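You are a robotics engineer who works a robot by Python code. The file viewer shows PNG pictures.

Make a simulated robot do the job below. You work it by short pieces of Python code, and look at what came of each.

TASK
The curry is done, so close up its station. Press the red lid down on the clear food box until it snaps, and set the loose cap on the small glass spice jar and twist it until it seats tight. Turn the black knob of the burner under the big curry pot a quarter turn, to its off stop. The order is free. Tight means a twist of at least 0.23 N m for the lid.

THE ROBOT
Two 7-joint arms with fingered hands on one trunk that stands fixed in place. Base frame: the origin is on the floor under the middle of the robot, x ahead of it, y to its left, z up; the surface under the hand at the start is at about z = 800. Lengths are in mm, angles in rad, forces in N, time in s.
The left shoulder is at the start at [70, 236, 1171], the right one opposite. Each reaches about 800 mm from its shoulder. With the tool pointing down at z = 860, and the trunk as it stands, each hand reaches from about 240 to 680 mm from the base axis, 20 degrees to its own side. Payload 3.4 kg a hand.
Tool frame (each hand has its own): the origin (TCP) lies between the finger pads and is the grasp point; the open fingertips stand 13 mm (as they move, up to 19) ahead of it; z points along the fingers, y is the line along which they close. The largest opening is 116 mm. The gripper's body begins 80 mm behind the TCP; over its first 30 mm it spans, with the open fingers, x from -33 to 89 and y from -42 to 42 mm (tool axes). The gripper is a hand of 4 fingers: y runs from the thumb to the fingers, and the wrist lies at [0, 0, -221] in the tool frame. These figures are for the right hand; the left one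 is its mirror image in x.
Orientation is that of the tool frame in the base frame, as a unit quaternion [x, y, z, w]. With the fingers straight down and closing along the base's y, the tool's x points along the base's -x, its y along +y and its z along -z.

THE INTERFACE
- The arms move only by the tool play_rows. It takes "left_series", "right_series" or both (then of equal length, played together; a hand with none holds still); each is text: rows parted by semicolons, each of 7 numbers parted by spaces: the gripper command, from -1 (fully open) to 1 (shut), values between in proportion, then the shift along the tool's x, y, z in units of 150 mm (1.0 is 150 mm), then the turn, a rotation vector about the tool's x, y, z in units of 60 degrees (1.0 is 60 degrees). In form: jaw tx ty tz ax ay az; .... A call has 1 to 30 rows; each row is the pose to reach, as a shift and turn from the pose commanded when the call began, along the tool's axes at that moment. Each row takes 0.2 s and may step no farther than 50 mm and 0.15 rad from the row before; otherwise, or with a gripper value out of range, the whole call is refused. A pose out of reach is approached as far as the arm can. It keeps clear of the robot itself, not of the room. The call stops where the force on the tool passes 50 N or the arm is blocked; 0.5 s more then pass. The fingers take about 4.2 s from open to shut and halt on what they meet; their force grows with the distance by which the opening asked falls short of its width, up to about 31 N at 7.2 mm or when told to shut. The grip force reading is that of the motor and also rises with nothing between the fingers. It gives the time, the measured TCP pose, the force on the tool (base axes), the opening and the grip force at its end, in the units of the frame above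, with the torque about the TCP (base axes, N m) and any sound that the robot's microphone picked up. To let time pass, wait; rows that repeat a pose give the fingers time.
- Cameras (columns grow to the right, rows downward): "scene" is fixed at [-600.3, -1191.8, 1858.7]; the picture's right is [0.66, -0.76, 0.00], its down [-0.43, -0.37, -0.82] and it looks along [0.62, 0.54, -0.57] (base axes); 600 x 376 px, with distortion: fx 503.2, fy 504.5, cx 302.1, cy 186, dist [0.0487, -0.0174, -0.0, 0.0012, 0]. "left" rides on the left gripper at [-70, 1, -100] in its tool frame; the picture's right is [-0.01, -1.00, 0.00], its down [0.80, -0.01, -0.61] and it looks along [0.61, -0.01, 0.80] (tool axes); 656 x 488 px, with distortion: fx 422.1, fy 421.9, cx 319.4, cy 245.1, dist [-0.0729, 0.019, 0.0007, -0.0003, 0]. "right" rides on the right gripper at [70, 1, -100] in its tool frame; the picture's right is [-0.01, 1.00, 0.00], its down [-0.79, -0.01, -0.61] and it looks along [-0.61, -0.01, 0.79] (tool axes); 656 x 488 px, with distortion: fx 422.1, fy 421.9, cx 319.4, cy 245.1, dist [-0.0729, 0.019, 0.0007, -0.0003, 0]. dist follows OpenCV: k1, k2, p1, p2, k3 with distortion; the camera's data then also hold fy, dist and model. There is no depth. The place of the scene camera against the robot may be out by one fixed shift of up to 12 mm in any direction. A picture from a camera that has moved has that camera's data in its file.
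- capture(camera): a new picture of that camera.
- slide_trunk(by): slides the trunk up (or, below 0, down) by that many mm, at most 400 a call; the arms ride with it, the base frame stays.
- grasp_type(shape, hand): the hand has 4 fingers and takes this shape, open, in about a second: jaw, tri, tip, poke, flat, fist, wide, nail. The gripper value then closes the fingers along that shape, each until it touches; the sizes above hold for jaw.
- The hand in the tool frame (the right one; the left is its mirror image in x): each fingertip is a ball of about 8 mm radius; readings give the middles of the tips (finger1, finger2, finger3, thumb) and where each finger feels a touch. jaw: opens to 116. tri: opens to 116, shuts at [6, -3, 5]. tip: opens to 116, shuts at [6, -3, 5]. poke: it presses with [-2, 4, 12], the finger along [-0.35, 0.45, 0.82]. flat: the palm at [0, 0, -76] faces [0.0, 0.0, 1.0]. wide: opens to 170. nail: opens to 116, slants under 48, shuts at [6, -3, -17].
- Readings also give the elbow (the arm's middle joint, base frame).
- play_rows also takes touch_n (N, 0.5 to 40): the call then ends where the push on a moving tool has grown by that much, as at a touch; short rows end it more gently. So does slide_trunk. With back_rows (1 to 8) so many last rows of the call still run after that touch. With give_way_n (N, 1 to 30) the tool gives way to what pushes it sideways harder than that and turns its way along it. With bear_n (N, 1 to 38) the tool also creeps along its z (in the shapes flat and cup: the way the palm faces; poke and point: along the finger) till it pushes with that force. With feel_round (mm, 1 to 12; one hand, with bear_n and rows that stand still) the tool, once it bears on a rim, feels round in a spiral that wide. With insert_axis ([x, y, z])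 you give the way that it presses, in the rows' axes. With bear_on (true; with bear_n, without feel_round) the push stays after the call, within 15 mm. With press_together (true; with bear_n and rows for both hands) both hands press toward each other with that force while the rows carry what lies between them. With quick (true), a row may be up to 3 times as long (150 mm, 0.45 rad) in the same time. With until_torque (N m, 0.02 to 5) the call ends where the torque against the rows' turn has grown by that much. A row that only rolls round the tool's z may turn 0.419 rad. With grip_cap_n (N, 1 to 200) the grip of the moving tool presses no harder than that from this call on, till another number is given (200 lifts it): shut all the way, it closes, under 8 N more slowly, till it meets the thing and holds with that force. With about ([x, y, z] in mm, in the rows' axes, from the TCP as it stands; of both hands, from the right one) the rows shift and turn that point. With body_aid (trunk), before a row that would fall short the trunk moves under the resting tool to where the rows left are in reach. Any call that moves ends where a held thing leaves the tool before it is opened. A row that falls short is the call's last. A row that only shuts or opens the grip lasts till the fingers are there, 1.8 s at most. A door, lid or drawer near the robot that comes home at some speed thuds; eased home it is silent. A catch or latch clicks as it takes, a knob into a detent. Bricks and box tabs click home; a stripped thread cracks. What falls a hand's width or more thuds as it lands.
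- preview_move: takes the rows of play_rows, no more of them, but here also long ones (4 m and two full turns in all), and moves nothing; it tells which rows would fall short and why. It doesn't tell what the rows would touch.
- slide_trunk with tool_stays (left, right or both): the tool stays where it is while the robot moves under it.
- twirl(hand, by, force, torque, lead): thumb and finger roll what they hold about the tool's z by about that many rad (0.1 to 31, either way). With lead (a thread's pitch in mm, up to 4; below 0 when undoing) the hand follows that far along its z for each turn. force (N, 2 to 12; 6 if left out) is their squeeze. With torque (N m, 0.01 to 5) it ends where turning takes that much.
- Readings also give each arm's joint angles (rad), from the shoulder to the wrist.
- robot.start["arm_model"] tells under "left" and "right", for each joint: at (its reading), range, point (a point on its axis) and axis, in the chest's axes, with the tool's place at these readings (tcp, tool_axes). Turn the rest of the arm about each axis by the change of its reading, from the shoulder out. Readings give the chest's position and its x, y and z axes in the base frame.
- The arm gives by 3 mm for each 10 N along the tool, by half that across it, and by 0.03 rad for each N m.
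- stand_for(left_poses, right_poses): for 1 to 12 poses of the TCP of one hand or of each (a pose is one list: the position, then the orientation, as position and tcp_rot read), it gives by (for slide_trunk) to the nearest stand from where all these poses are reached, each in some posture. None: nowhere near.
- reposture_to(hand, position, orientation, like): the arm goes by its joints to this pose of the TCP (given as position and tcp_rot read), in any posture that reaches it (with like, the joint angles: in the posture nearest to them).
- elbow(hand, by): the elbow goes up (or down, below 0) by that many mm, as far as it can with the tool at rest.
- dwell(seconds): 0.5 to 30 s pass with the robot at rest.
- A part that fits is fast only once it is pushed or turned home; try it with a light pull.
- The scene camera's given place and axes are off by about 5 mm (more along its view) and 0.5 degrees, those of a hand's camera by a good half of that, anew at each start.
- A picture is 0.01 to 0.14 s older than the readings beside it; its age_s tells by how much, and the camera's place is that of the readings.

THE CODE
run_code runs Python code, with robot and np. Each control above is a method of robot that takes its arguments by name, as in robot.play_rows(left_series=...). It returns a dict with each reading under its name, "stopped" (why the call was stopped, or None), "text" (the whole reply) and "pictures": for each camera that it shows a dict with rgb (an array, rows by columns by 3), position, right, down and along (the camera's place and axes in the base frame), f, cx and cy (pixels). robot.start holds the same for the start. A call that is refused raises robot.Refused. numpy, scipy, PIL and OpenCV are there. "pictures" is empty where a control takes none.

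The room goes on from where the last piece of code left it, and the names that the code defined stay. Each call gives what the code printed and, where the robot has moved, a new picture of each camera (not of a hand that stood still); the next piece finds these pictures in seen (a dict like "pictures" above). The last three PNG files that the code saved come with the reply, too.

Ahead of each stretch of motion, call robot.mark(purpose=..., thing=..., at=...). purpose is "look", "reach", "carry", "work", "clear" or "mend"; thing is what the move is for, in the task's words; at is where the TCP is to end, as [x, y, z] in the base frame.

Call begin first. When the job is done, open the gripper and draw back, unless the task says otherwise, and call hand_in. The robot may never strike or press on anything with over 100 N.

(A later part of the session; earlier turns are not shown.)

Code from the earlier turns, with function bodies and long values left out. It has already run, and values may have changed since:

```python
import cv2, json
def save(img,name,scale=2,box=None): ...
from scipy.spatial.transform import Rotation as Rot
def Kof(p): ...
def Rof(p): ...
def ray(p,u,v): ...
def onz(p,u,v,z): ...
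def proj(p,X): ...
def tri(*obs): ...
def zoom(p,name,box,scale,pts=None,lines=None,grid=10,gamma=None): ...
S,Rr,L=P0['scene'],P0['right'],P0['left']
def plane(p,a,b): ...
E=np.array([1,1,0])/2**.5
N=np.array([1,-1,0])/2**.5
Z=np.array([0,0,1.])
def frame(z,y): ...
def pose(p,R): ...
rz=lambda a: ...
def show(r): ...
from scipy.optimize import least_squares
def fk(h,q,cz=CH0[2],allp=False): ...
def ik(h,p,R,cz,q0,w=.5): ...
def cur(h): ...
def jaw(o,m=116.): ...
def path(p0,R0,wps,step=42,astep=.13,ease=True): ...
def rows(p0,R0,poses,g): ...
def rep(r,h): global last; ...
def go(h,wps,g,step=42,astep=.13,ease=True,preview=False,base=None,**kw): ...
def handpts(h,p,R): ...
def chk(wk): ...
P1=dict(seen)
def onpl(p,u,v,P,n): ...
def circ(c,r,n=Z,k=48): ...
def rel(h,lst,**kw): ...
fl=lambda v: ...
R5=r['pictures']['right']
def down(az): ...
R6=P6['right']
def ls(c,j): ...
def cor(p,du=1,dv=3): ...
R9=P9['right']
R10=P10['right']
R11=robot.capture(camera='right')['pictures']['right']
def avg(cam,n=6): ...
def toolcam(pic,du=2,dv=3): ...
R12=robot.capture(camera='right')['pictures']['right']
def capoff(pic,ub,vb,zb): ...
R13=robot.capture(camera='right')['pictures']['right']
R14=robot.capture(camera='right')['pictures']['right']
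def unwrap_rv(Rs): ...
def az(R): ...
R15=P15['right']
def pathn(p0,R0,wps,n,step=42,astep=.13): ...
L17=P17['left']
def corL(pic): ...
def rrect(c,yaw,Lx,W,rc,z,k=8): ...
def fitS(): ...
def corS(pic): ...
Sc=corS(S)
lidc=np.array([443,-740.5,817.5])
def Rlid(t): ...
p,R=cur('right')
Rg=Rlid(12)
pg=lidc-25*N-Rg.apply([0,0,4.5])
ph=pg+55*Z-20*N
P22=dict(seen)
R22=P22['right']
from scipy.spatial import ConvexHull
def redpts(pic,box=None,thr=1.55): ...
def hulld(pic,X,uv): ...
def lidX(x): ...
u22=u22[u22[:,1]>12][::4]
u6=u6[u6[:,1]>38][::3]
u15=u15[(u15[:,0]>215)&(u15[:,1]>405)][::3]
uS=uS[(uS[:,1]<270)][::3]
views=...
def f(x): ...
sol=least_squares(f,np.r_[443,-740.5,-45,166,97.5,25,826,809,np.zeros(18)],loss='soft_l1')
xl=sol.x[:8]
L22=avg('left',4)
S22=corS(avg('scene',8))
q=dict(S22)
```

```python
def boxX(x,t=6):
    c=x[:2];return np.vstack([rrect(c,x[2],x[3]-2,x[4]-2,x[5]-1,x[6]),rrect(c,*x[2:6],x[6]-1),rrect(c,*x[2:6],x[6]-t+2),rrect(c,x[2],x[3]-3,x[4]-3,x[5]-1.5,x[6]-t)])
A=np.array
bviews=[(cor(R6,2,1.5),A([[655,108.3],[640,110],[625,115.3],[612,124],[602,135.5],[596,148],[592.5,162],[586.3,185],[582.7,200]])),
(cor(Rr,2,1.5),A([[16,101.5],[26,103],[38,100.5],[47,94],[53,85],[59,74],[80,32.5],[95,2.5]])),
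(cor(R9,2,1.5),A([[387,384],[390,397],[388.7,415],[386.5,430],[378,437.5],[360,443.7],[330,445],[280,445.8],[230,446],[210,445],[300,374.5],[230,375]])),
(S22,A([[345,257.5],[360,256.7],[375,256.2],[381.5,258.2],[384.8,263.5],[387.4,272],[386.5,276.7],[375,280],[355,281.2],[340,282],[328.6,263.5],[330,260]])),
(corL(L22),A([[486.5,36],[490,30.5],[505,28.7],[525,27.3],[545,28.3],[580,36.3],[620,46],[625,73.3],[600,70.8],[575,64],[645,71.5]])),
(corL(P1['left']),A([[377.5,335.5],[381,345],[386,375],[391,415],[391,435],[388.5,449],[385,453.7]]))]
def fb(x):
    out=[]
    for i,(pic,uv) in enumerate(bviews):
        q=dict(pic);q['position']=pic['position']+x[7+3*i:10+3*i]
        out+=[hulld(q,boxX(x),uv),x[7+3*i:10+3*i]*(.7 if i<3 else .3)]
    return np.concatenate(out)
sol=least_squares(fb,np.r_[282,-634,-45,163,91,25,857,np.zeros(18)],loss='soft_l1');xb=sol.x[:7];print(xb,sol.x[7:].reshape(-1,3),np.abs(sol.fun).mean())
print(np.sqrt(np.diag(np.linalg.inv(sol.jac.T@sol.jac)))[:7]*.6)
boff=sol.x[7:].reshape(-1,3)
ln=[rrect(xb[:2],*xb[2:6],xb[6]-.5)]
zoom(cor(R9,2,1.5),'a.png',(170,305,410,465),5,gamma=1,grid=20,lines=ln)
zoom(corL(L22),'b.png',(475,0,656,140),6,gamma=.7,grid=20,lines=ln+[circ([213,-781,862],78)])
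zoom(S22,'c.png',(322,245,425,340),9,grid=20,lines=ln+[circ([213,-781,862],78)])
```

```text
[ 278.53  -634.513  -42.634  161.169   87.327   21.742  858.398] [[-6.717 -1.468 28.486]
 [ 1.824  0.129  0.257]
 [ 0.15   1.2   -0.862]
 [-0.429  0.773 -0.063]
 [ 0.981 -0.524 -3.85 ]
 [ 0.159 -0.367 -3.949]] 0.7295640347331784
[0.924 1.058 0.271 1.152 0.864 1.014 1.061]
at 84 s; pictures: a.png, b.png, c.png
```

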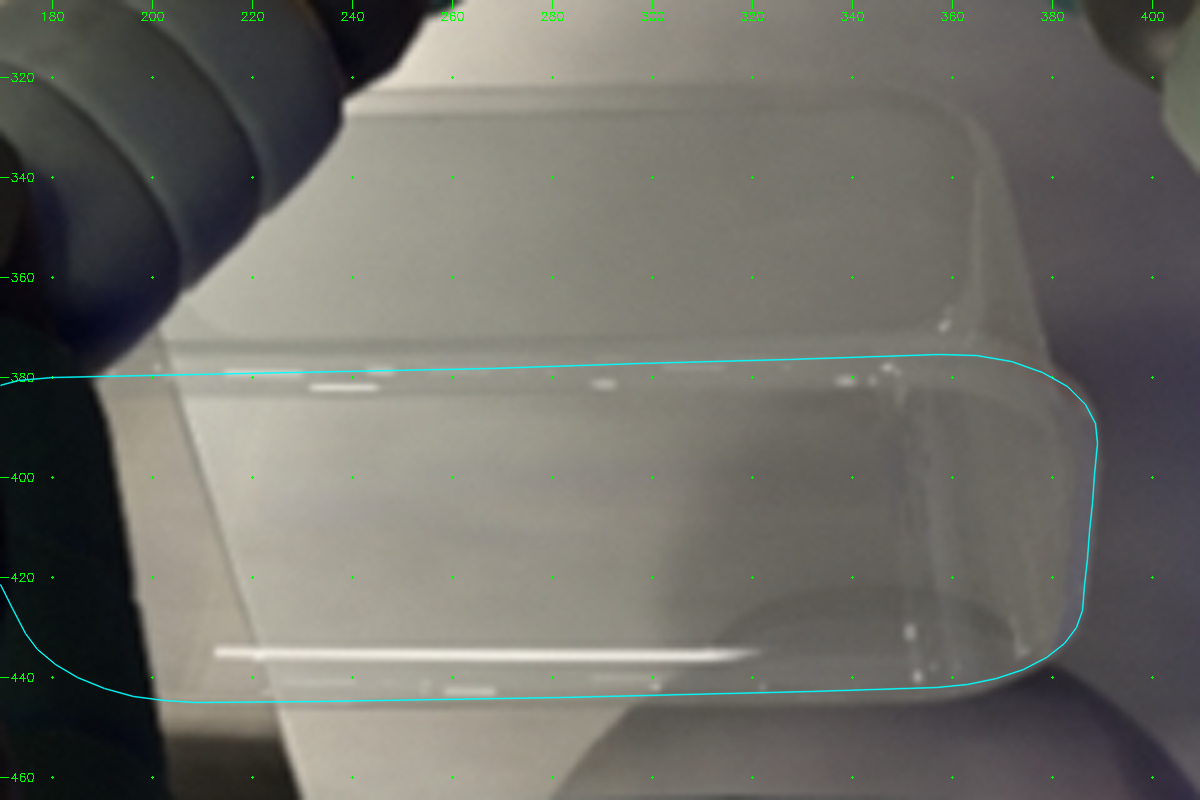

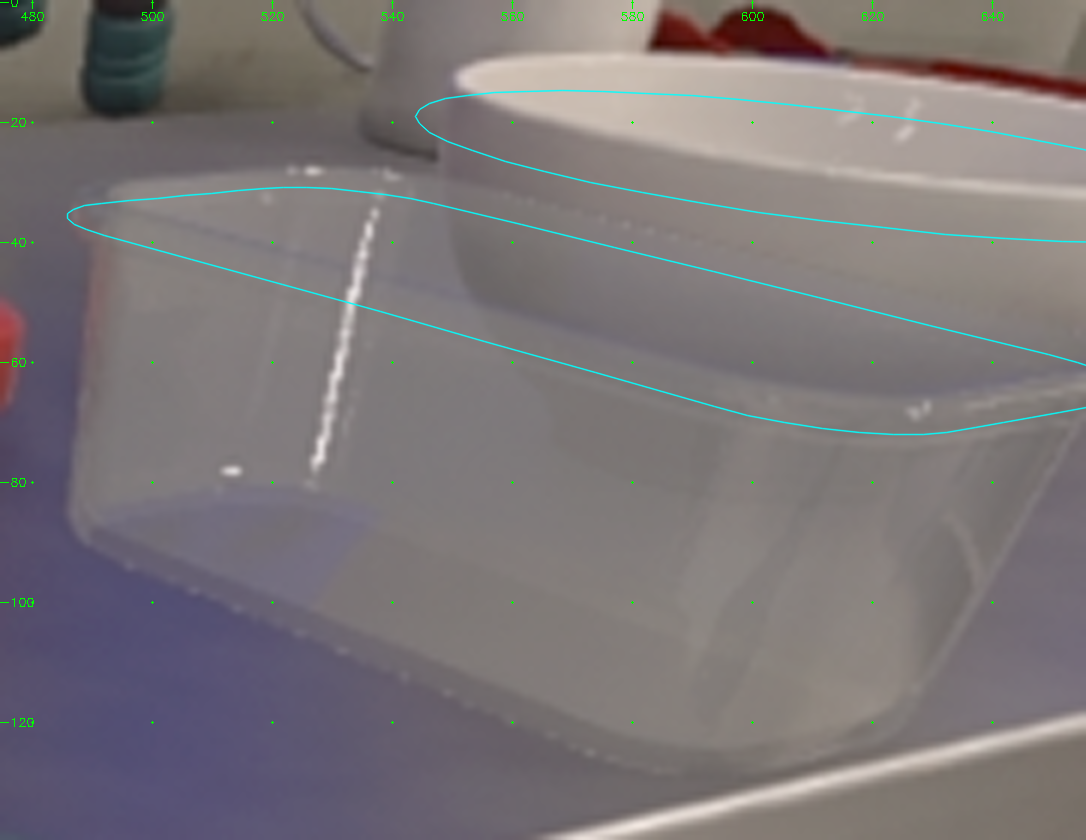

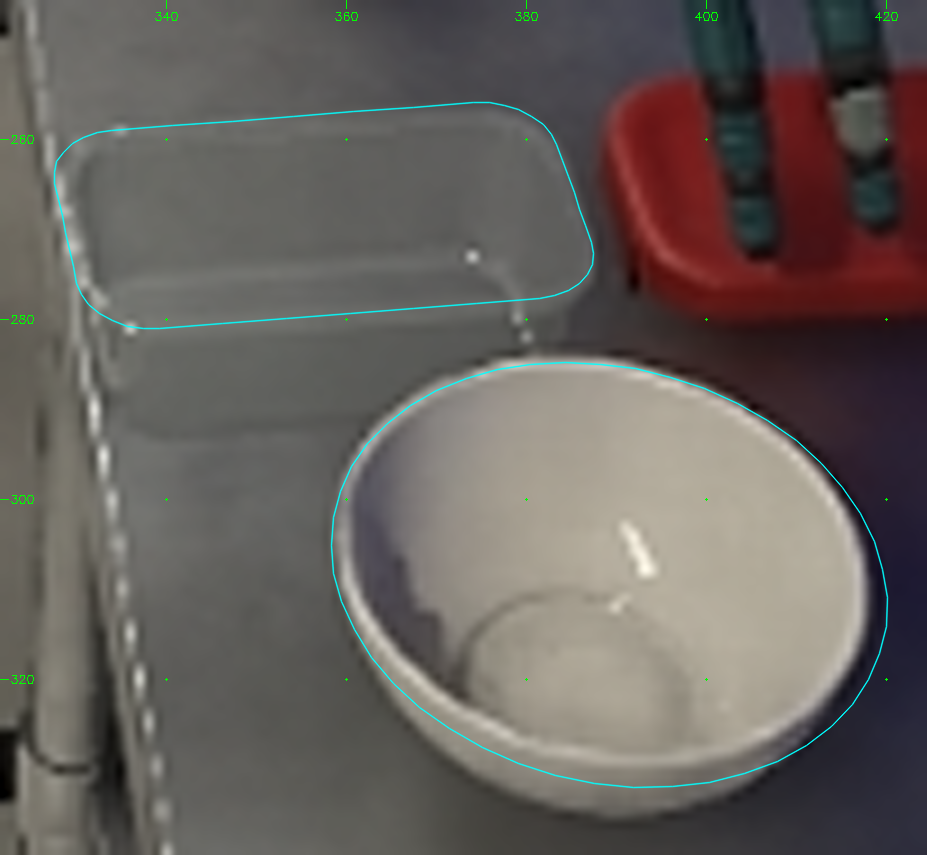

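```python
e0=np.zeros((0,2))
foot=[bviews[0][1],A([[107.5,1],[95,23],[80,50.5],[73,60]]),A([[245,322],[300,321],[345,320.7],[360,325],[368,335]]),A([[340,293],[355,292]]),A([[500,95],[540,111],[575,126],[595,128.5],[620,122.5],[486,86]]),e0]
rim=[e0]+[v[1] for v in bviews[1:]]
def footX(x): c=x[:2];return np.vstack([rrect(c,x[2],x[3]-x[7]-5,x[4]-x[8]-5,x[9]-2.5,799.8),rrect(c,x[2],x[3]-x[7]-1.5,x[4]-x[8]-1.5,x[9]-.7,801),rrect(c,x[2],x[3]-x[7],x[4]-x[8],x[9],803.5)])
def fb(x):
    out=[]
    for i,(pic,_) in enumerate(bviews):
        q=dict(pic);q['position']=pic['position']+x[10+3*i:13+3*i]
        out+=[hulld(q,boxX(x),rim[i]),hulld(q,footX(x),foot[i]),x[10+3*i:13+3*i]*(.7 if i<3 else .3)]
    return np.concatenate(out)
sol=least_squares(fb,np.r_[279,-635,-45,163,91,25,859,14,14,18,np.zeros(18)],loss='soft_l1');xb=sol.x[:10];boff=sol.x[10:].reshape(-1,3);print(xb,boff,np.abs(sol.fun).mean())
print(np.sqrt(np.diag(np.linalg.inv(sol.jac.T@sol.jac)))[:7]*.6)
ln=[rrect(xb[:2],*xb[2:6],xb[6]-.5)]
bowl=onz(S22,388.4,306.3,867);print(bowl)
zoom(cor(R9,2,1.5),'a.png',(170,305,410,465),5,gamma=1,grid=20,lines=ln)
zoom(corL(L22),'b.png',(475,0,656,140),6,gamma=.7,grid=20,lines=ln+[circ(bowl,73)])
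zoom(S22,'c.png',(322,245,425,340),9,grid=20,lines=ln+[circ(bowl,73)])
```

```text
[ 277.796 -635.302  -42.901  162.807   88.018   25.075  860.004   18.468   16.749   22.114] [[-0.164  1.035 -0.006]
 [ 0.932 -0.669  0.789]
 [-0.394 -0.19   0.628]
 [-0.176  0.369  0.206]
 [-0.601  0.109 -2.02 ]
 [-0.547 -0.722 -2.368]] 0.34843418344790045
[0.692 0.79  0.254 1.11  0.807 1.15  0.376]
[ 210.511 -780.486  867.   ]
at 84 s; pictures: a.png, b.png, c.png
```

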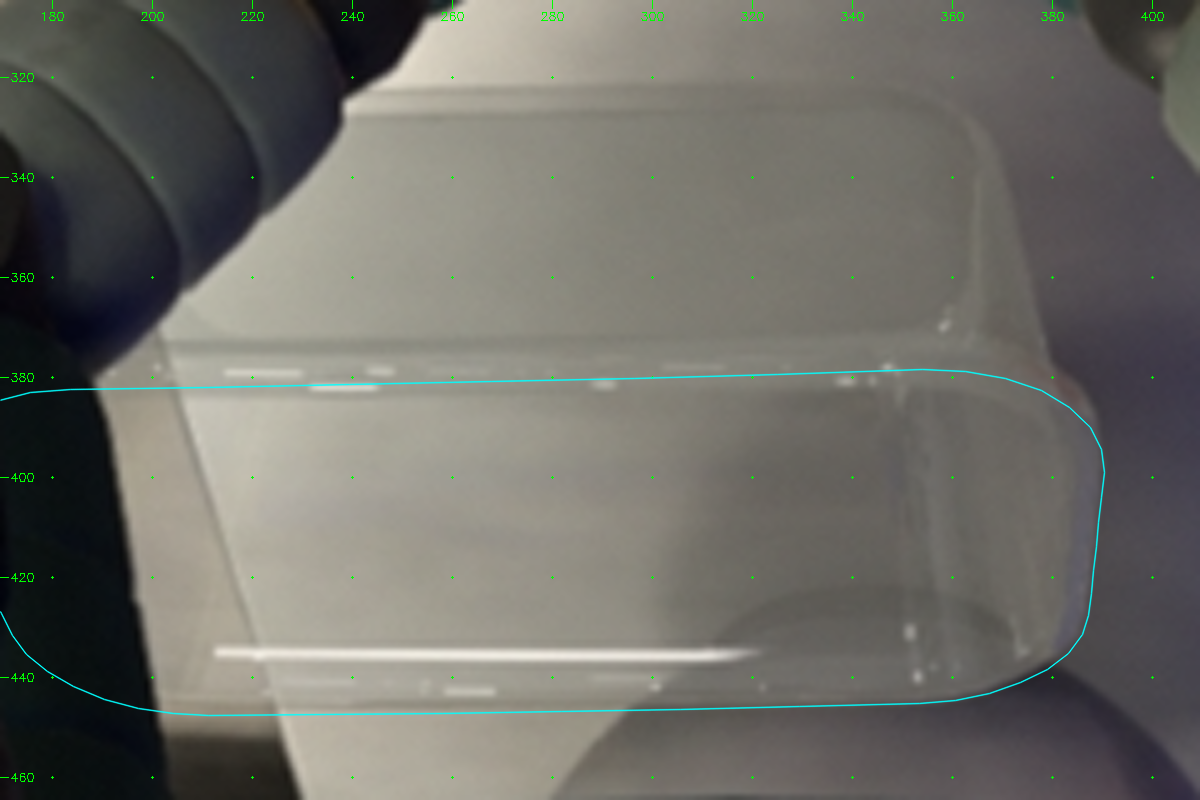

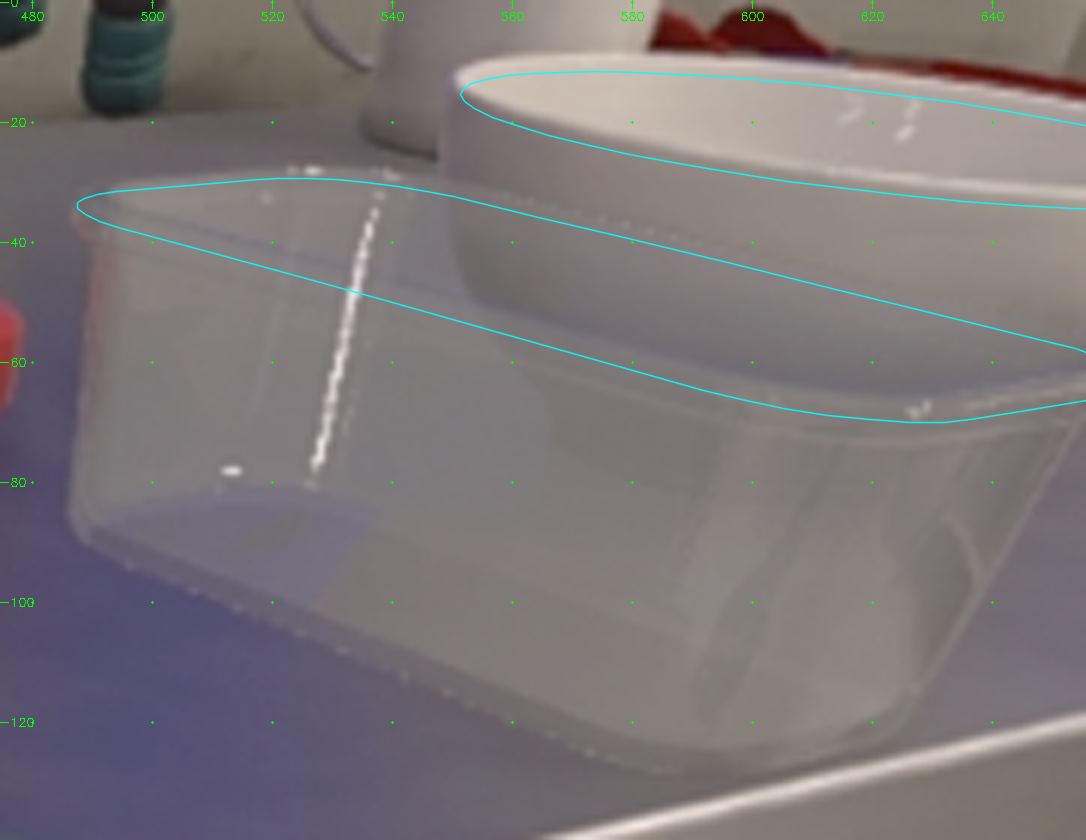

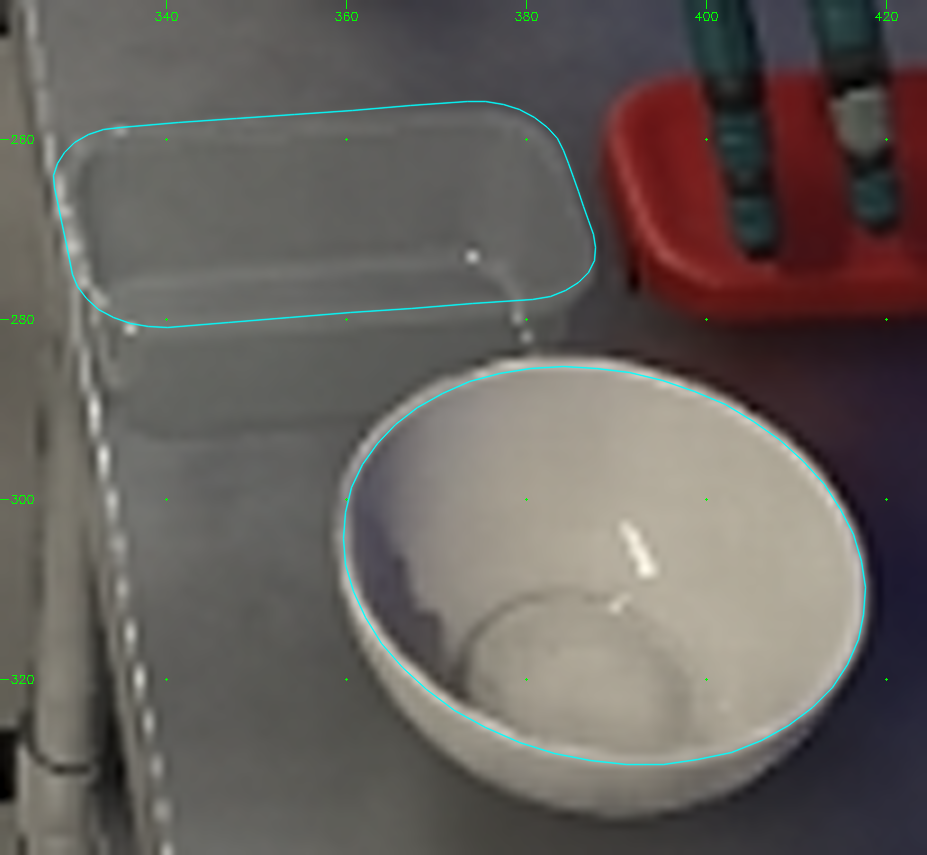

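```python
from scipy.ndimage import gaussian_filter, map_coordinates
def edgeline(pic,a,b,z,mode='edge',hw=2.5,sig=.8,ch=None):
    g=pic['rgb'].astype(float);g=g.mean(2) if ch is None else g@np.array(ch);g=gaussian_filter(g,sig)
    a=np.array(a,float);b=np.array(b,float);d=(b-a)/np.linalg.norm(b-a);n=np.array([-d[1],d[0]]);t=np.arange(-hw,hw+.01,.05);P=[]
    for u in np.linspace(0,1,14):
        c=a+(b-a)*u;pr=np.mean([map_coordinates(g,((c+k*d)[None]+t[:,None]*n).T[::-1],order=3) for k in(-2,-1,0,1,2)],0)
        i=np.argmax(np.abs(np.gradient(pr))) if mode=='edge' else np.argmax(pr if mode=='max' else -pr)
        P.append(onz(pic,*(c+t[i]*n),z))
    P=np.array(P);x=P@N;y=P@E;k=np.polyfit(x,y,1);return round(-45+np.degrees(np.arctan(k[0])),2),round(float(np.polyval(k,645.6)),1),round(float(np.std(y-np.polyval(k,x))),2)
c9=cor(R9,2,1.5)
print('R9 foot',edgeline(c9,(248,322),(335,321),801),'inner near',edgeline(c9,(215,384),(330,383),860,hw=1.5),'far',edgeline(c9,(230,446),(345,445),860))
print('scene far',edgeline(S22,(339,259),(372,257.7),858,'max'),'near',edgeline(S22,(340,280.6),(373,279),858,'max',hw=1.5),'foot',edgeline(S22,(339,276),(369,273.5),802,'max',hw=1.5))
print('scene lid',edgeline(Sc,(398,253),(430,251.7),824,ch=[1,-1,0]),edgeline(Sc,(403,280),(438,278.7),808,ch=[1,0,0]))
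print('R22 lid',edgeline(cor(R22,2,1.5),(187,105),(231,275),823.5,ch=[1,-1,0],hw=4),edgeline(cor(R22,2,1.5),(456,105),(413,275),823.5,ch=[1,-1,0],hw=4))
print('table side edge scene',edgeline(Sc,(366,212.6),(430,210.6),800))
for nm,pic,dv in[('R10',R10,12),('R14',R14,31)]:
    c=cor(pic,2,1.5);A1=onz(c9,255,322,801);B1=onz(c9,335,321,801);uv=proj(c,[A1,B1]);print(nm,edgeline(c,uv[0],uv[1],801))
print(xb[:2]@E[:2],xb[:2]@N[:2])
```

```text
R9 foot (np.float64(-45.56), -215.5, 0.6) inner near (np.float64(-43.41), -210.6, 0.63) far (np.float64(-43.16), -294.0, 1.9)
scene far (np.float64(-46.18), -213.9, 0.66) near (np.float64(-44.73), -295.9, 0.33) foot (np.float64(-42.39), -221.5, 0.38)
scene lid (np.float64(-45.14), -161.6, 0.32) (np.float64(-45.91), -254.8, 0.28)
R22 lid (np.float64(-44.75), -259.7, 0.04) (np.float64(-44.83), -161.8, 0.02)
table side edge scene (np.float64(-45.45), 72.9, 1.38)
R10 (np.float64(-43.87), -217.2, 0.15)
R14 (np.float64(-44.35), -215.4, 0.36)
-252.7947210235057 645.6582689865044
at 84 s; pictures: none, as the robot has not moved
```

```python
def edgeline2(pic,A1,B1,sign,hw=2.5,sig=.9):
    g=gaussian_filter(pic['rgb'].astype(float).mean(2),sig);t=np.arange(-hw,hw+.01,.05);P=[]
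    for u in np.linspace(0,1,20):
        X=A1+(B1-A1)*u;c,c2=proj(pic,[X,X+(B1-A1)*.01]);d=(c2-c)/np.linalg.norm(c2-c);n=np.array([-d[1],d[0]])
        pr=np.mean([map_coordinates(g,((c+k*d)[None]+t[:,None]*n).T[::-1],order=3) for k in(-2,-1,0,1,2)],0)
        P.append(onz(pic,*(c+t[np.argmax(sign*np.gradient(pr)) if sign else np.argmax(pr)]*n),A1[2]))
    P=np.array(P);x=P@N-645.6;y=P@E;r=least_squares(lambda k:k[0]*x+k[1]-y,[0,y.mean()],loss='soft_l1',f_scale=.2)
    return np.array([-45+np.degrees(np.arctan(r.x[0])),r.x[1],np.std(r.fun)]).round(2)
feat=[('foot',(250,322),(335,321),801,-1),('foot2',(250,327),(335,326),804,-1),('rimlow',(215,372.5),(335,371),854,-1),('riminner',(215,384),(300,383.3),860,1),('hl',(218,435),(310,435.7),855,0),('far',(232,446),(292,445.6),860,1)]
for nm,pic in[('R9',R9),('R10',R10),('R11',R11),('R12',R12),('R13',R13),('R14',R14)]:
    print(nm,*[edgeline2(cor(pic,2,1.5),onz(c9,*a,z),onz(c9,*b,z),sg) for _,a,b,z,sg in feat[:(4 if nm=='R14' else 6)]])
for pic in(Rr,R5):
    c=cor(pic,2,1.5);print('R0',edgeline2(c,onz(c,105,5,801),onz(c,82,47,801),1),edgeline2(c,onz(c,81,4,860),onz(c,58,49,860),-1),'table',edgeline2(c,onz(c,270,10,800),onz(c,425,170,800),0,hw=4))
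c=cor(R6,2,1.5);print('R6',edgeline2(c,onz(c,599,160,804),onz(c,589,198,804),1))
```

```text
R9 [ -44.46 -215.79    0.23] [ -43.39 -218.21    0.45] [ -42.1  -206.06    0.44] [ -44.65 -211.51    1.61] [ -45.41 -287.84    0.04] [ -44.08 -295.41    0.17]
R10 [ -43.88 -217.19    0.16] [ -42.5  -219.65    0.97] [ -42.74 -207.64    0.59] [ -43.89 -213.      0.14] [ -44.98 -291.46    1.37] [ -43.06 -297.16    1.53]
R11 [ -43.95 -217.62    0.18] [ -39.85 -219.74    1.07] [ -42.62 -207.87    0.22] [ -43.56 -213.14    0.14] [ -44.87 -290.95    1.53] [ -42.55 -297.1     0.23]
R12 [ -43.73 -216.53    0.31] [ -42.39 -218.74    0.52] [ -43.61 -206.74    0.95] [ -44.05 -211.95    0.15] [ -44.55 -291.18    1.18] [ -44.13 -296.01    1.32]
R13 [ -43.87 -216.26    0.12] [ -42.47 -218.64    0.3 ] [ -42.96 -206.44    1.44] [ -43.6  -211.58    0.12] [ -44.35 -289.33    1.55] [ -43.46 -295.69    0.15]
R14 [ -43.94 -215.42    0.36] [ -42.31 -217.8     1.24] [ -43.85 -205.61    1.64] [ -43.86 -210.52    0.13]
R0 [ -43.28 -217.22    0.04] [ -43.23 -213.33    0.03] table [  -134.92 -53644.26     29.01]
R0 [ -43.28 -216.32    0.03] [ -43.32 -212.34    0.02] table [  -134.91 -47184.32     20.41]
R6 [ -43.28 -220.13    0.03]
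at 84 s; pictures: none, as the robot has not moved
```

```python
boxc=-252.7*E+645.7*N+860*Z;boxyaw=-43.4
lidc=-210.5*E+838.3*N+816.2*Z
Rg=Rot.from_rotvec([0,0,np.radians(.2)])*Rlid(12);pg=lidc-25*N-Rg.apply([0,0,4.2])
robot.mark(purpose='reach',thing='red lid',at=fl(pg))
r=go('right',[(pg,Rg)],-1,step=14);print(pg)
R23=robot.capture(camera='right')['pictures']['right'];L23=robot.capture(camera='left')['pictures']['left']
zoom(L23,'a.png',(380,0,500,95),9,gamma=.6,grid=20)
```

```text
time_s: 85.3
right_position: [426.4, -722.3, 820.7]
right_tcp_rot: [0.381, 0.919, -0.041, 0.098]
right_wrist_force: [-0.3, 0.2, 0.2]
right_ft_torque: [-0.04, -0.01, -0.01]
right_opening: 115.8
right_finger_force: 0.0
right_shape: jaw
right_fingertips: [[18.6, 65.2, 5.1], [-18.5, 65.7, 4.2], [-19.4, -66.2, 3.7], [19.5, -66.0, 4.8]]
right_joint angles: [-0.648, 2.042, 0.065, 0.759, -0.874, 1.236, 1.679]
right_elbow: [171.7, -480.2, 1058.8]
right joints allow a turn about the tool's z of: [1.396, -4.712]
chest position: [1.2, -1.8, 974.5]
[ 425.624 -723.321  820.308]
at 85 s; pictures: scene, right, a.png
```

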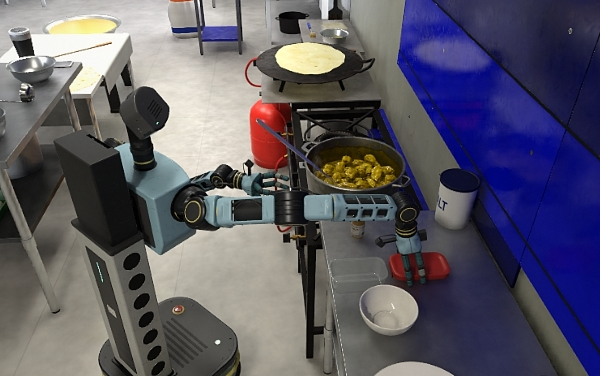

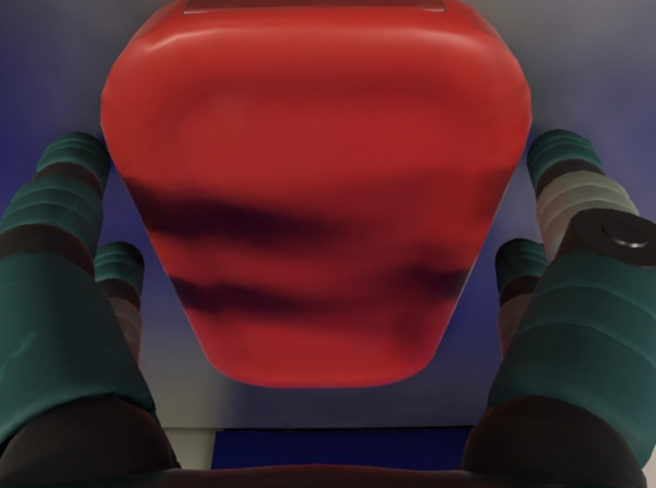

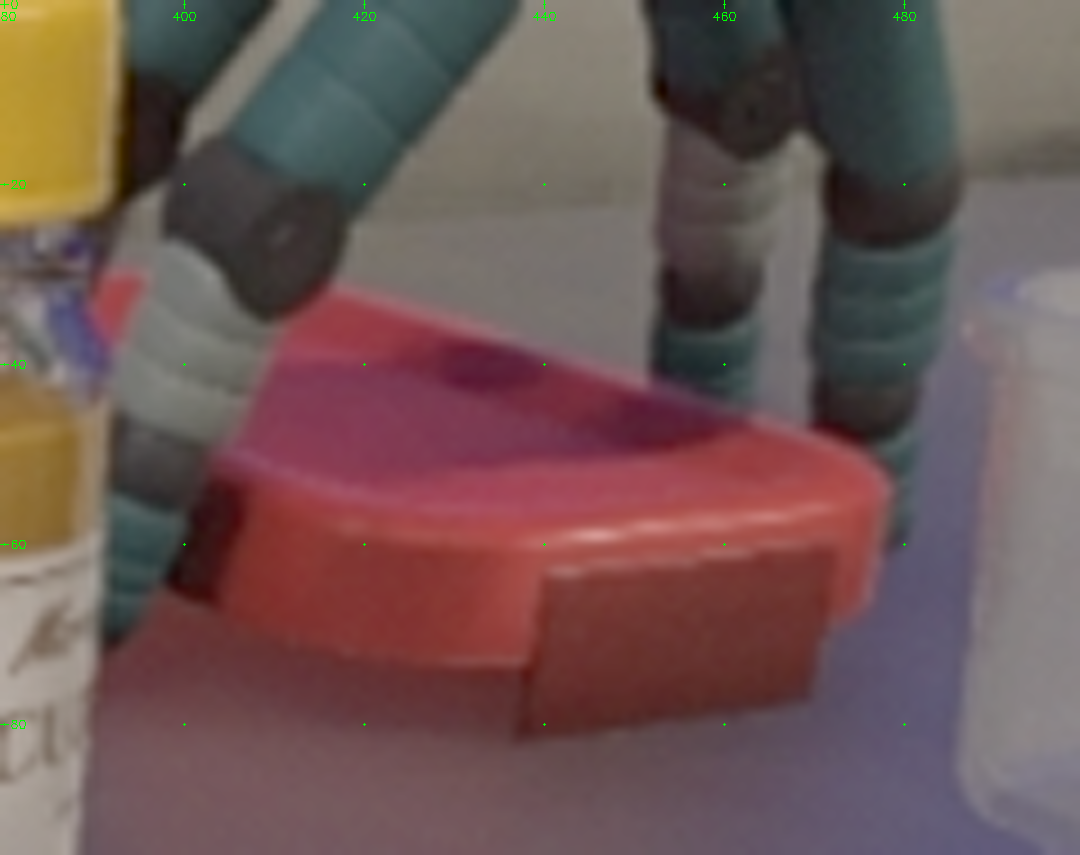

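```python
r=rel('right',[(1,[0,0,0])]*2,grip_cap_n=22)
R24=robot.capture(camera='right')['pictures']['right'];pgr,Rgr=cur('right')
```

```text
time_s: 87.1
right_position: [426.6, -722.3, 820.6]
right_tcp_rot: [0.38, 0.919, -0.04, 0.1]
right_wrist_force: [-0.2, 0.6, 0.4]
right_mean force: [0.08, 0.06, 0.0]
right_ft_torque: [0.01, 0.04, -0.04]
right_opening: 94.5
right_finger_force: 22.1
right_shape: jaw
right_fingertips: [[19.1, 54.5, 4.8], [-19.2, 53.8, 4.9], [-18.7, -54.8, 5.0], [19.0, -53.9, 4.2]]
right_touch: [[19.0, 49.0, -1.3], [-18.6, 48.8, 2.8], [-18.8, -49.4, 3.1], [19.1, -48.6, -1.1]]
right_joint angles: [-0.648, 2.042, 0.065, 0.761, -0.876, 1.234, 1.679]
right_elbow: [171.7, -480.2, 1058.8]
right joints allow a turn about the tool's z of: [1.396, -4.712]
chest position: [1.2, -1.8, 974.5]
at 87 s; pictures: scene, right
```

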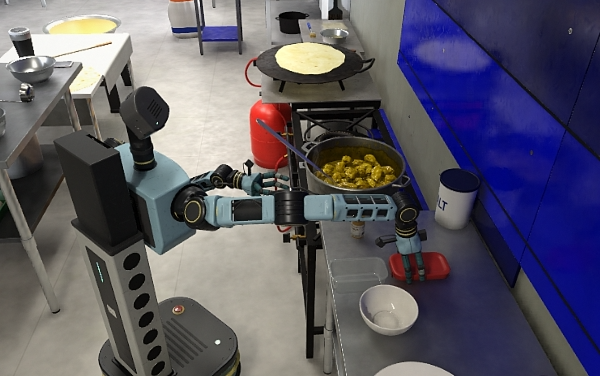

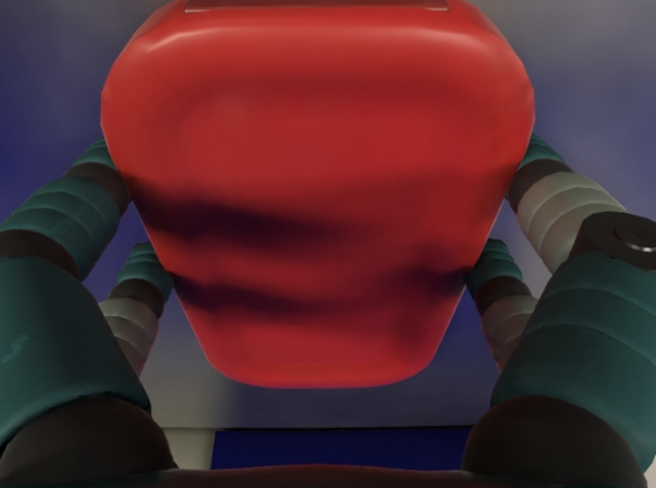

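```python
def lidfit(pic,x0,free=(0,1,2)):
    u=redpts(pic);u=u[((u[:,1]>14)&(u[:,1]<128))|(u[:,1]>300)][::3];c=cor(pic,2,1.5)
    def mk(d): x=x0.copy();x[:3]+=d[:3];x[6:8]+=d[3];return x
    r=least_squares(lambda d:np.r_[hulld(c,lidX(mk(d)),u)+.5,d[3]*1.0],np.zeros(4),loss='soft_l1');x=mk(r.x)
    print('E',round(x[:2]@E[:2],1),'N',round(x[:2]@N[:2],1),'yaw',x[2].round(2),'top',x[6].round(1),'res',np.abs(r.fun).mean().round(2),'cam',pic['position']);return x
for pic in(R22,R23,R24): x=lidfit(pic,xl)
print(pgr+Rgr.apply([70,.7,-99.6]))
lid_now=np.r_[x[:2]-(R24['position']-(pgr+Rgr.apply([70,.7,-99.6])))[:2],824.5]
lid_t=Rgr.inv().apply(lid_now-pgr);print(lid_t)
Rp=Rot.from_rotvec([0,0,np.radians(boxyaw-x[2])])*Rgr
def tcp_for(top): return np.r_[boxc[:2],top]-Rp.apply(lid_t)
pp=tcp_for(891)
w=[(pgr+40*Z-4*N,Rgr),(pgr+74*Z-16*N,Rgr),((pgr+pp)/2*[1,1,0]+(pgr[2]+80)*Z,Rp),(pp,Rp)]
go('right',w,1,step=22,preview=True)
robot.mark(purpose='carry',thing='red lid',at=fl(tcp_for(868)))
r=go('right',w,1,step=22);print(pp,Rp.as_quat())
```

```text
E -210.3 N 838.0 yaw -45.02 top 824.2 res 0.39 cam [ 348.9 -646.   960. ]
E -210.2 N 838.5 yaw -44.53 top 824.9 res 0.66 cam [ 362.1 -659.   903.6]
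E -209.9 N 838.2 yaw -44.73 top 825.1 res 0.6 cam [ 362.1 -659.   903.3]
[ 363.428 -658.617  902.907]
[-26.685   0.364   1.857]
14 rows: every row is in reach
right fingertips at the last pose, as now bent (base frame): [[282.0, -566.0, 878.0], [309.0, -591.0, 887.0], [234.0, -669.0, 886.0], [207.0, -644.0, 878.0]]
time_s: 90.4
right_position: [256.7, -618.8, 887.2]
right_tcp_rot: [0.371, 0.922, -0.038, 0.1]
right_wrist_force: [0.4, 0.6, 0.2]
right_ft_torque: [-0.01, -0.02, 0.0]
right_opening: 94.5
right_finger_force: 21.4
right_shape: jaw
right_fingertips: [[19.1, 54.5, 4.8], [-19.2, 53.8, 4.9], [-18.7, -54.8, 5.0], [19.0, -53.9, 4.2]]
right_touch: [[19.0, 49.0, -1.0], [-18.5, 49.2, 2.4], [-18.8, -48.9, 3.1], [18.5, -49.0, -0.7]]
right_joint angles: [0.764, 2.396, -0.918, 1.817, -1.094, 1.265, 1.937]
right_elbow: [-45.9, -438.9, 1123.2]
right joints allow a turn about the tool's z of: [1.222, -5.061]
chest position: [0.5, -1.4, 973.6]
[ 258.479 -617.278  887.1  ] [ 0.369  0.923 -0.039  0.1  ]
at 90 s; pictures: scene, right
```

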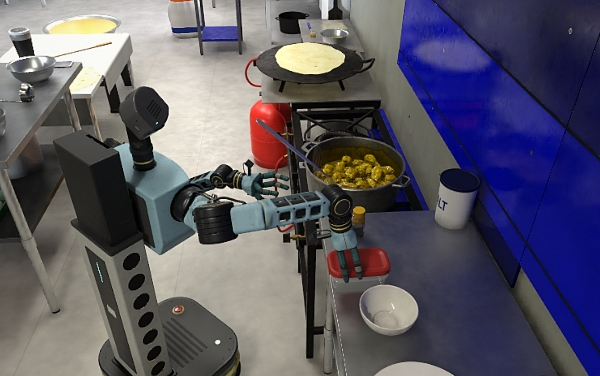

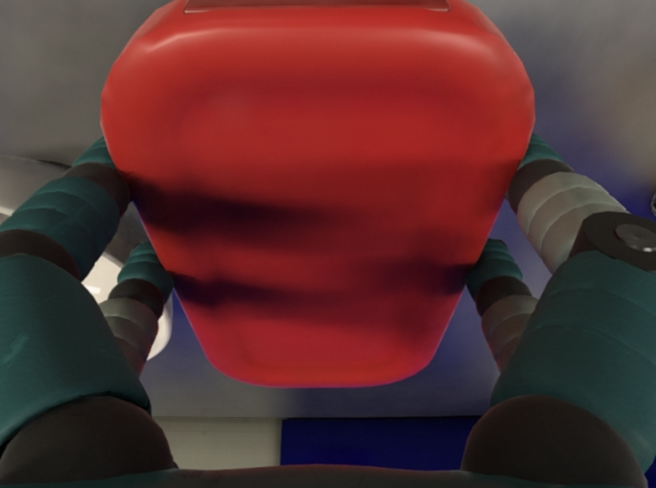

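```python
def lidpose():
    p,R=cur('right');c=p+R.apply(lid_t);a=(R*Rgr.inv()).apply([np.cos(np.radians(x[2])),np.sin(np.radians(x[2])),0]);return c,np.degrees(np.arctan2(a[1],a[0])),(R*Rgr.inv()).apply(Z)
def Lcam(pic):
    q=dict(bviews[4][0]);q['position']=q['position']+boff[4];q['rgb']=pic['rgb'];return q
def Scam(pic):
    q=corS(pic);q['position']=q['position']+boff[3];return q
c,yw,up=lidpose();print(c@E,c@N,c[2],yw,up)
L25=Lcam(avg('left',4));S25=Scam(avg('scene',6))
ln=[rrect(boxc,boxyaw,*xb[3:6],858),rrect(c,yw,*xl[3:6],c[2]-17)]
zoom(L25,'a.png',(470,0,656,110),7,gamma=.7,grid=20,lines=ln)
zoom(L25,'b.png',(470,0,656,110),7,gamma=.7,grid=10)
zoom(S25,'c.png',(320,240,398,298),14,gamma=.7,grid=10,lines=ln+[rrect(c,yw,*xl[3:6],c[2]-1.5)])
```

```text
-255.14713763350065 645.5279921418332 891.0652021807692 -43.6307314630768 [-0.    -0.002  1.   ]
at 90 s; pictures: a.png, b.png, c.png
```

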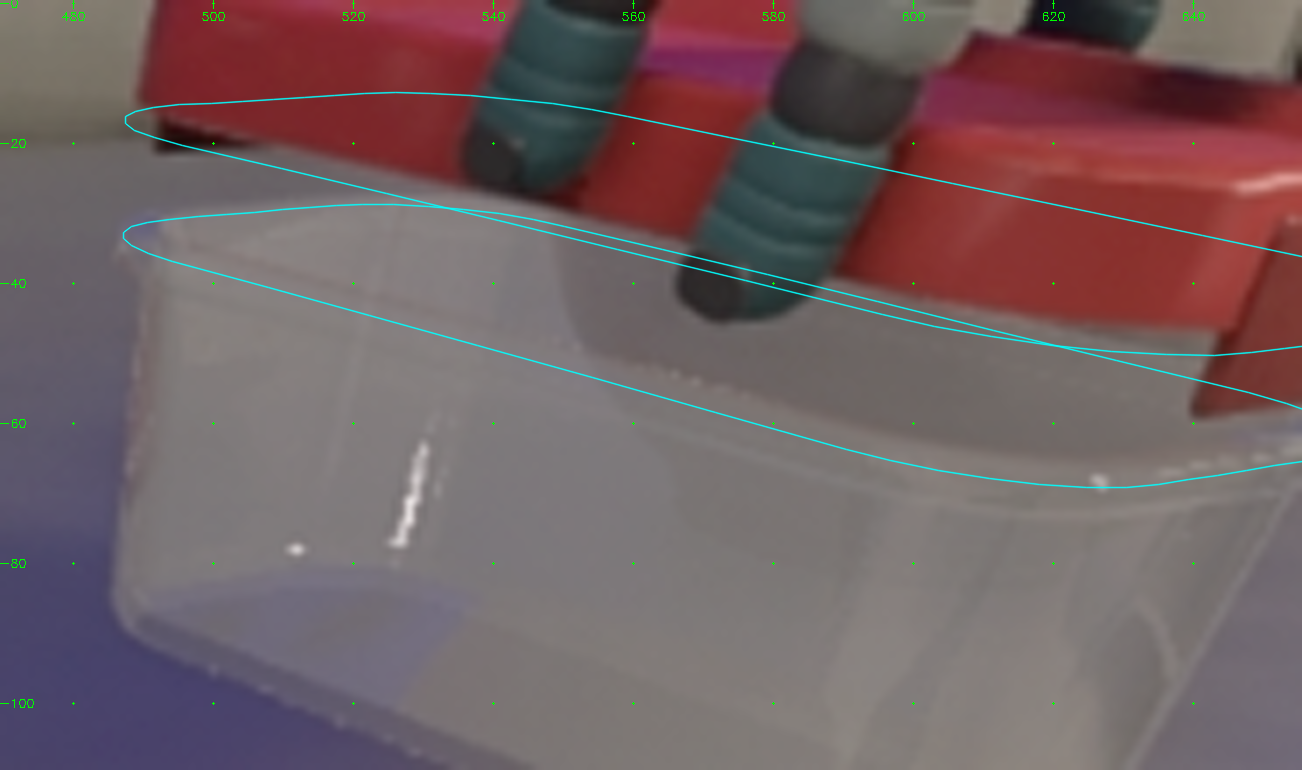

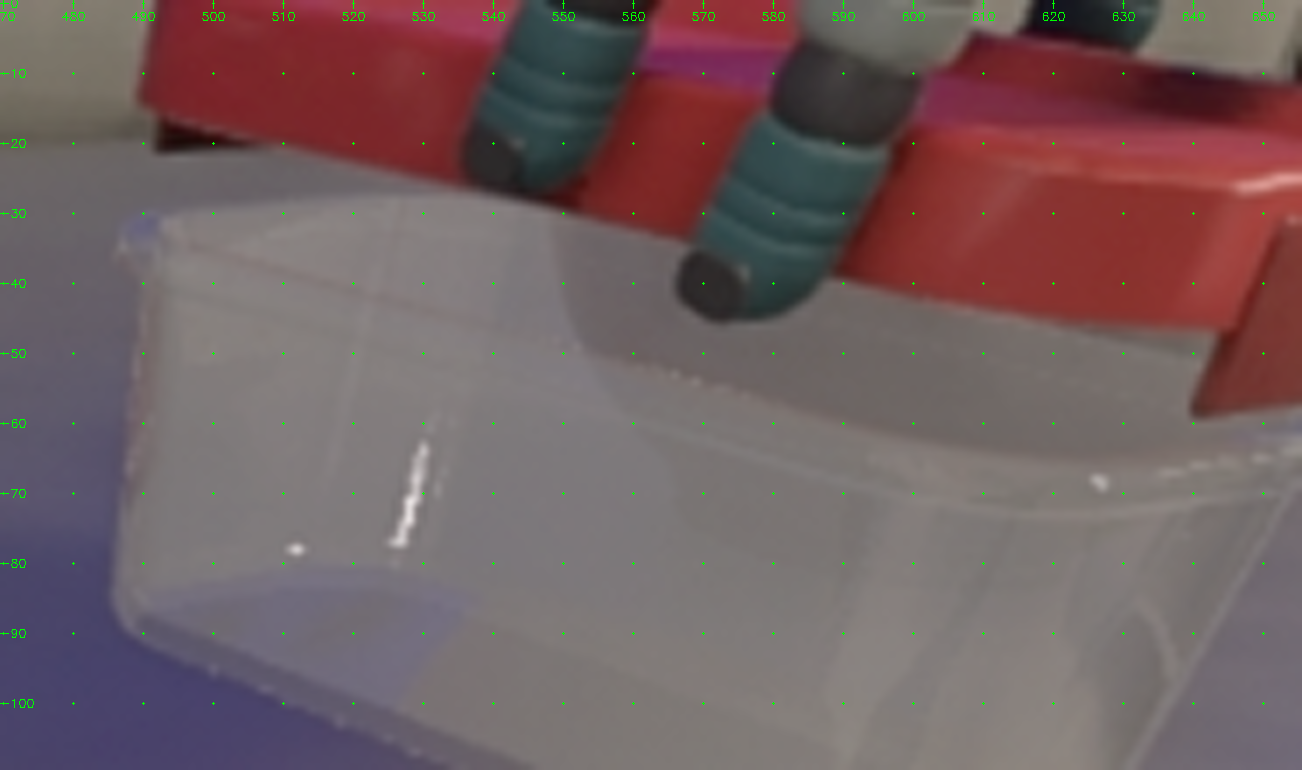

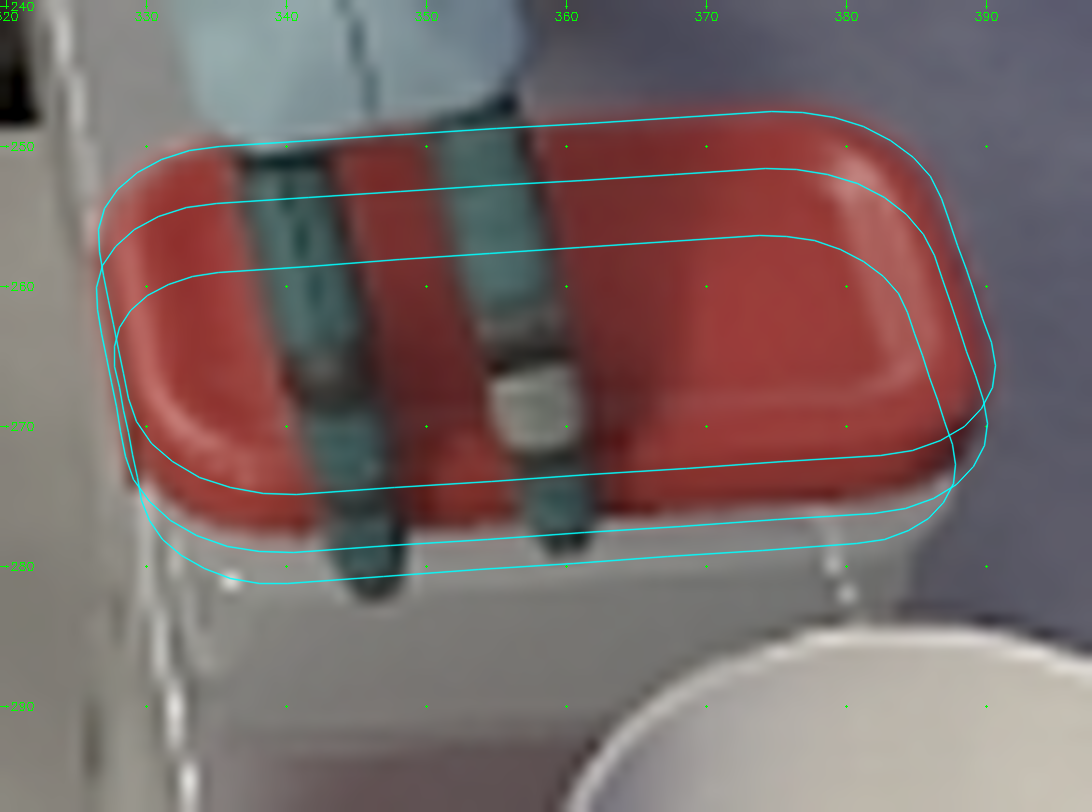

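```python
def world(h,lst,**kw):
    p,R=cur(h);return rel(h,[(l[0],R.inv().apply(l[1]),R.inv().apply(l[2] if len(l)>2 else [0,0,0])) for l in lst],**kw)
sh=2.0*E+.6*N
r=world('right',[(1,sh-z*Z,[0,0,.002]) for z in(2,5,8,11,13,15,17,19,21,23,25,27,29,31,33)],touch_n=4)
c,yw,up=lidpose();print(c@E,c@N,c[2],yw,up)
L26=Lcam(avg('left',4));S26=Scam(avg('scene',6))
ln=[rrect(boxc,boxyaw,*xb[3:6],858)]
zoom(L26,'b.png',(470,0,656,135),7,gamma=.7,grid=10)
zoom(S26,'c.png',(320,240,398,298),14,gamma=.7,grid=10,lines=ln)
```

```text
time_s: 92.9
right_position: [258.7, -616.7, 870.5]
right_tcp_rot: [0.368, 0.924, -0.039, 0.1]
right_wrist_force: [-0.8, 0.4, 1.4]
right_ft_torque: [-0.05, 0.03, 0.01]
right_opening: 94.4
right_finger_force: 21.9
right_shape: jaw
right_fingertips: [[19.1, 54.5, 4.8], [-19.2, 53.8, 4.9], [-18.7, -54.8, 5.0], [19.0, -53.9, 4.2]]
right_touch: [[18.7, 49.0, -1.0], [-19.2, 49.4, 2.7], [-19.1, -48.7, 3.2], [18.7, -49.7, -0.9]]
right_joint angles: [0.761, 2.386, -0.953, 1.841, -1.114, 1.222, 1.944]
right_elbow: [-44.3, -439.8, 1121.5]
right joints allow a turn about the tool's z of: [1.222, -5.061]
chest position: [0.4, -1.2, 973.5]
stopped in row 10 (right hand): the force on the tool changed by as much as was asked; the commanded pose now lies on the row's line, as far along as the tool got
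-252.05766787760987 645.4479988349975 874.3798809824635 -43.240336178123435 [0.001 0.    1.   ]
at 93 s; pictures: scene, right, b.png, c.png
```

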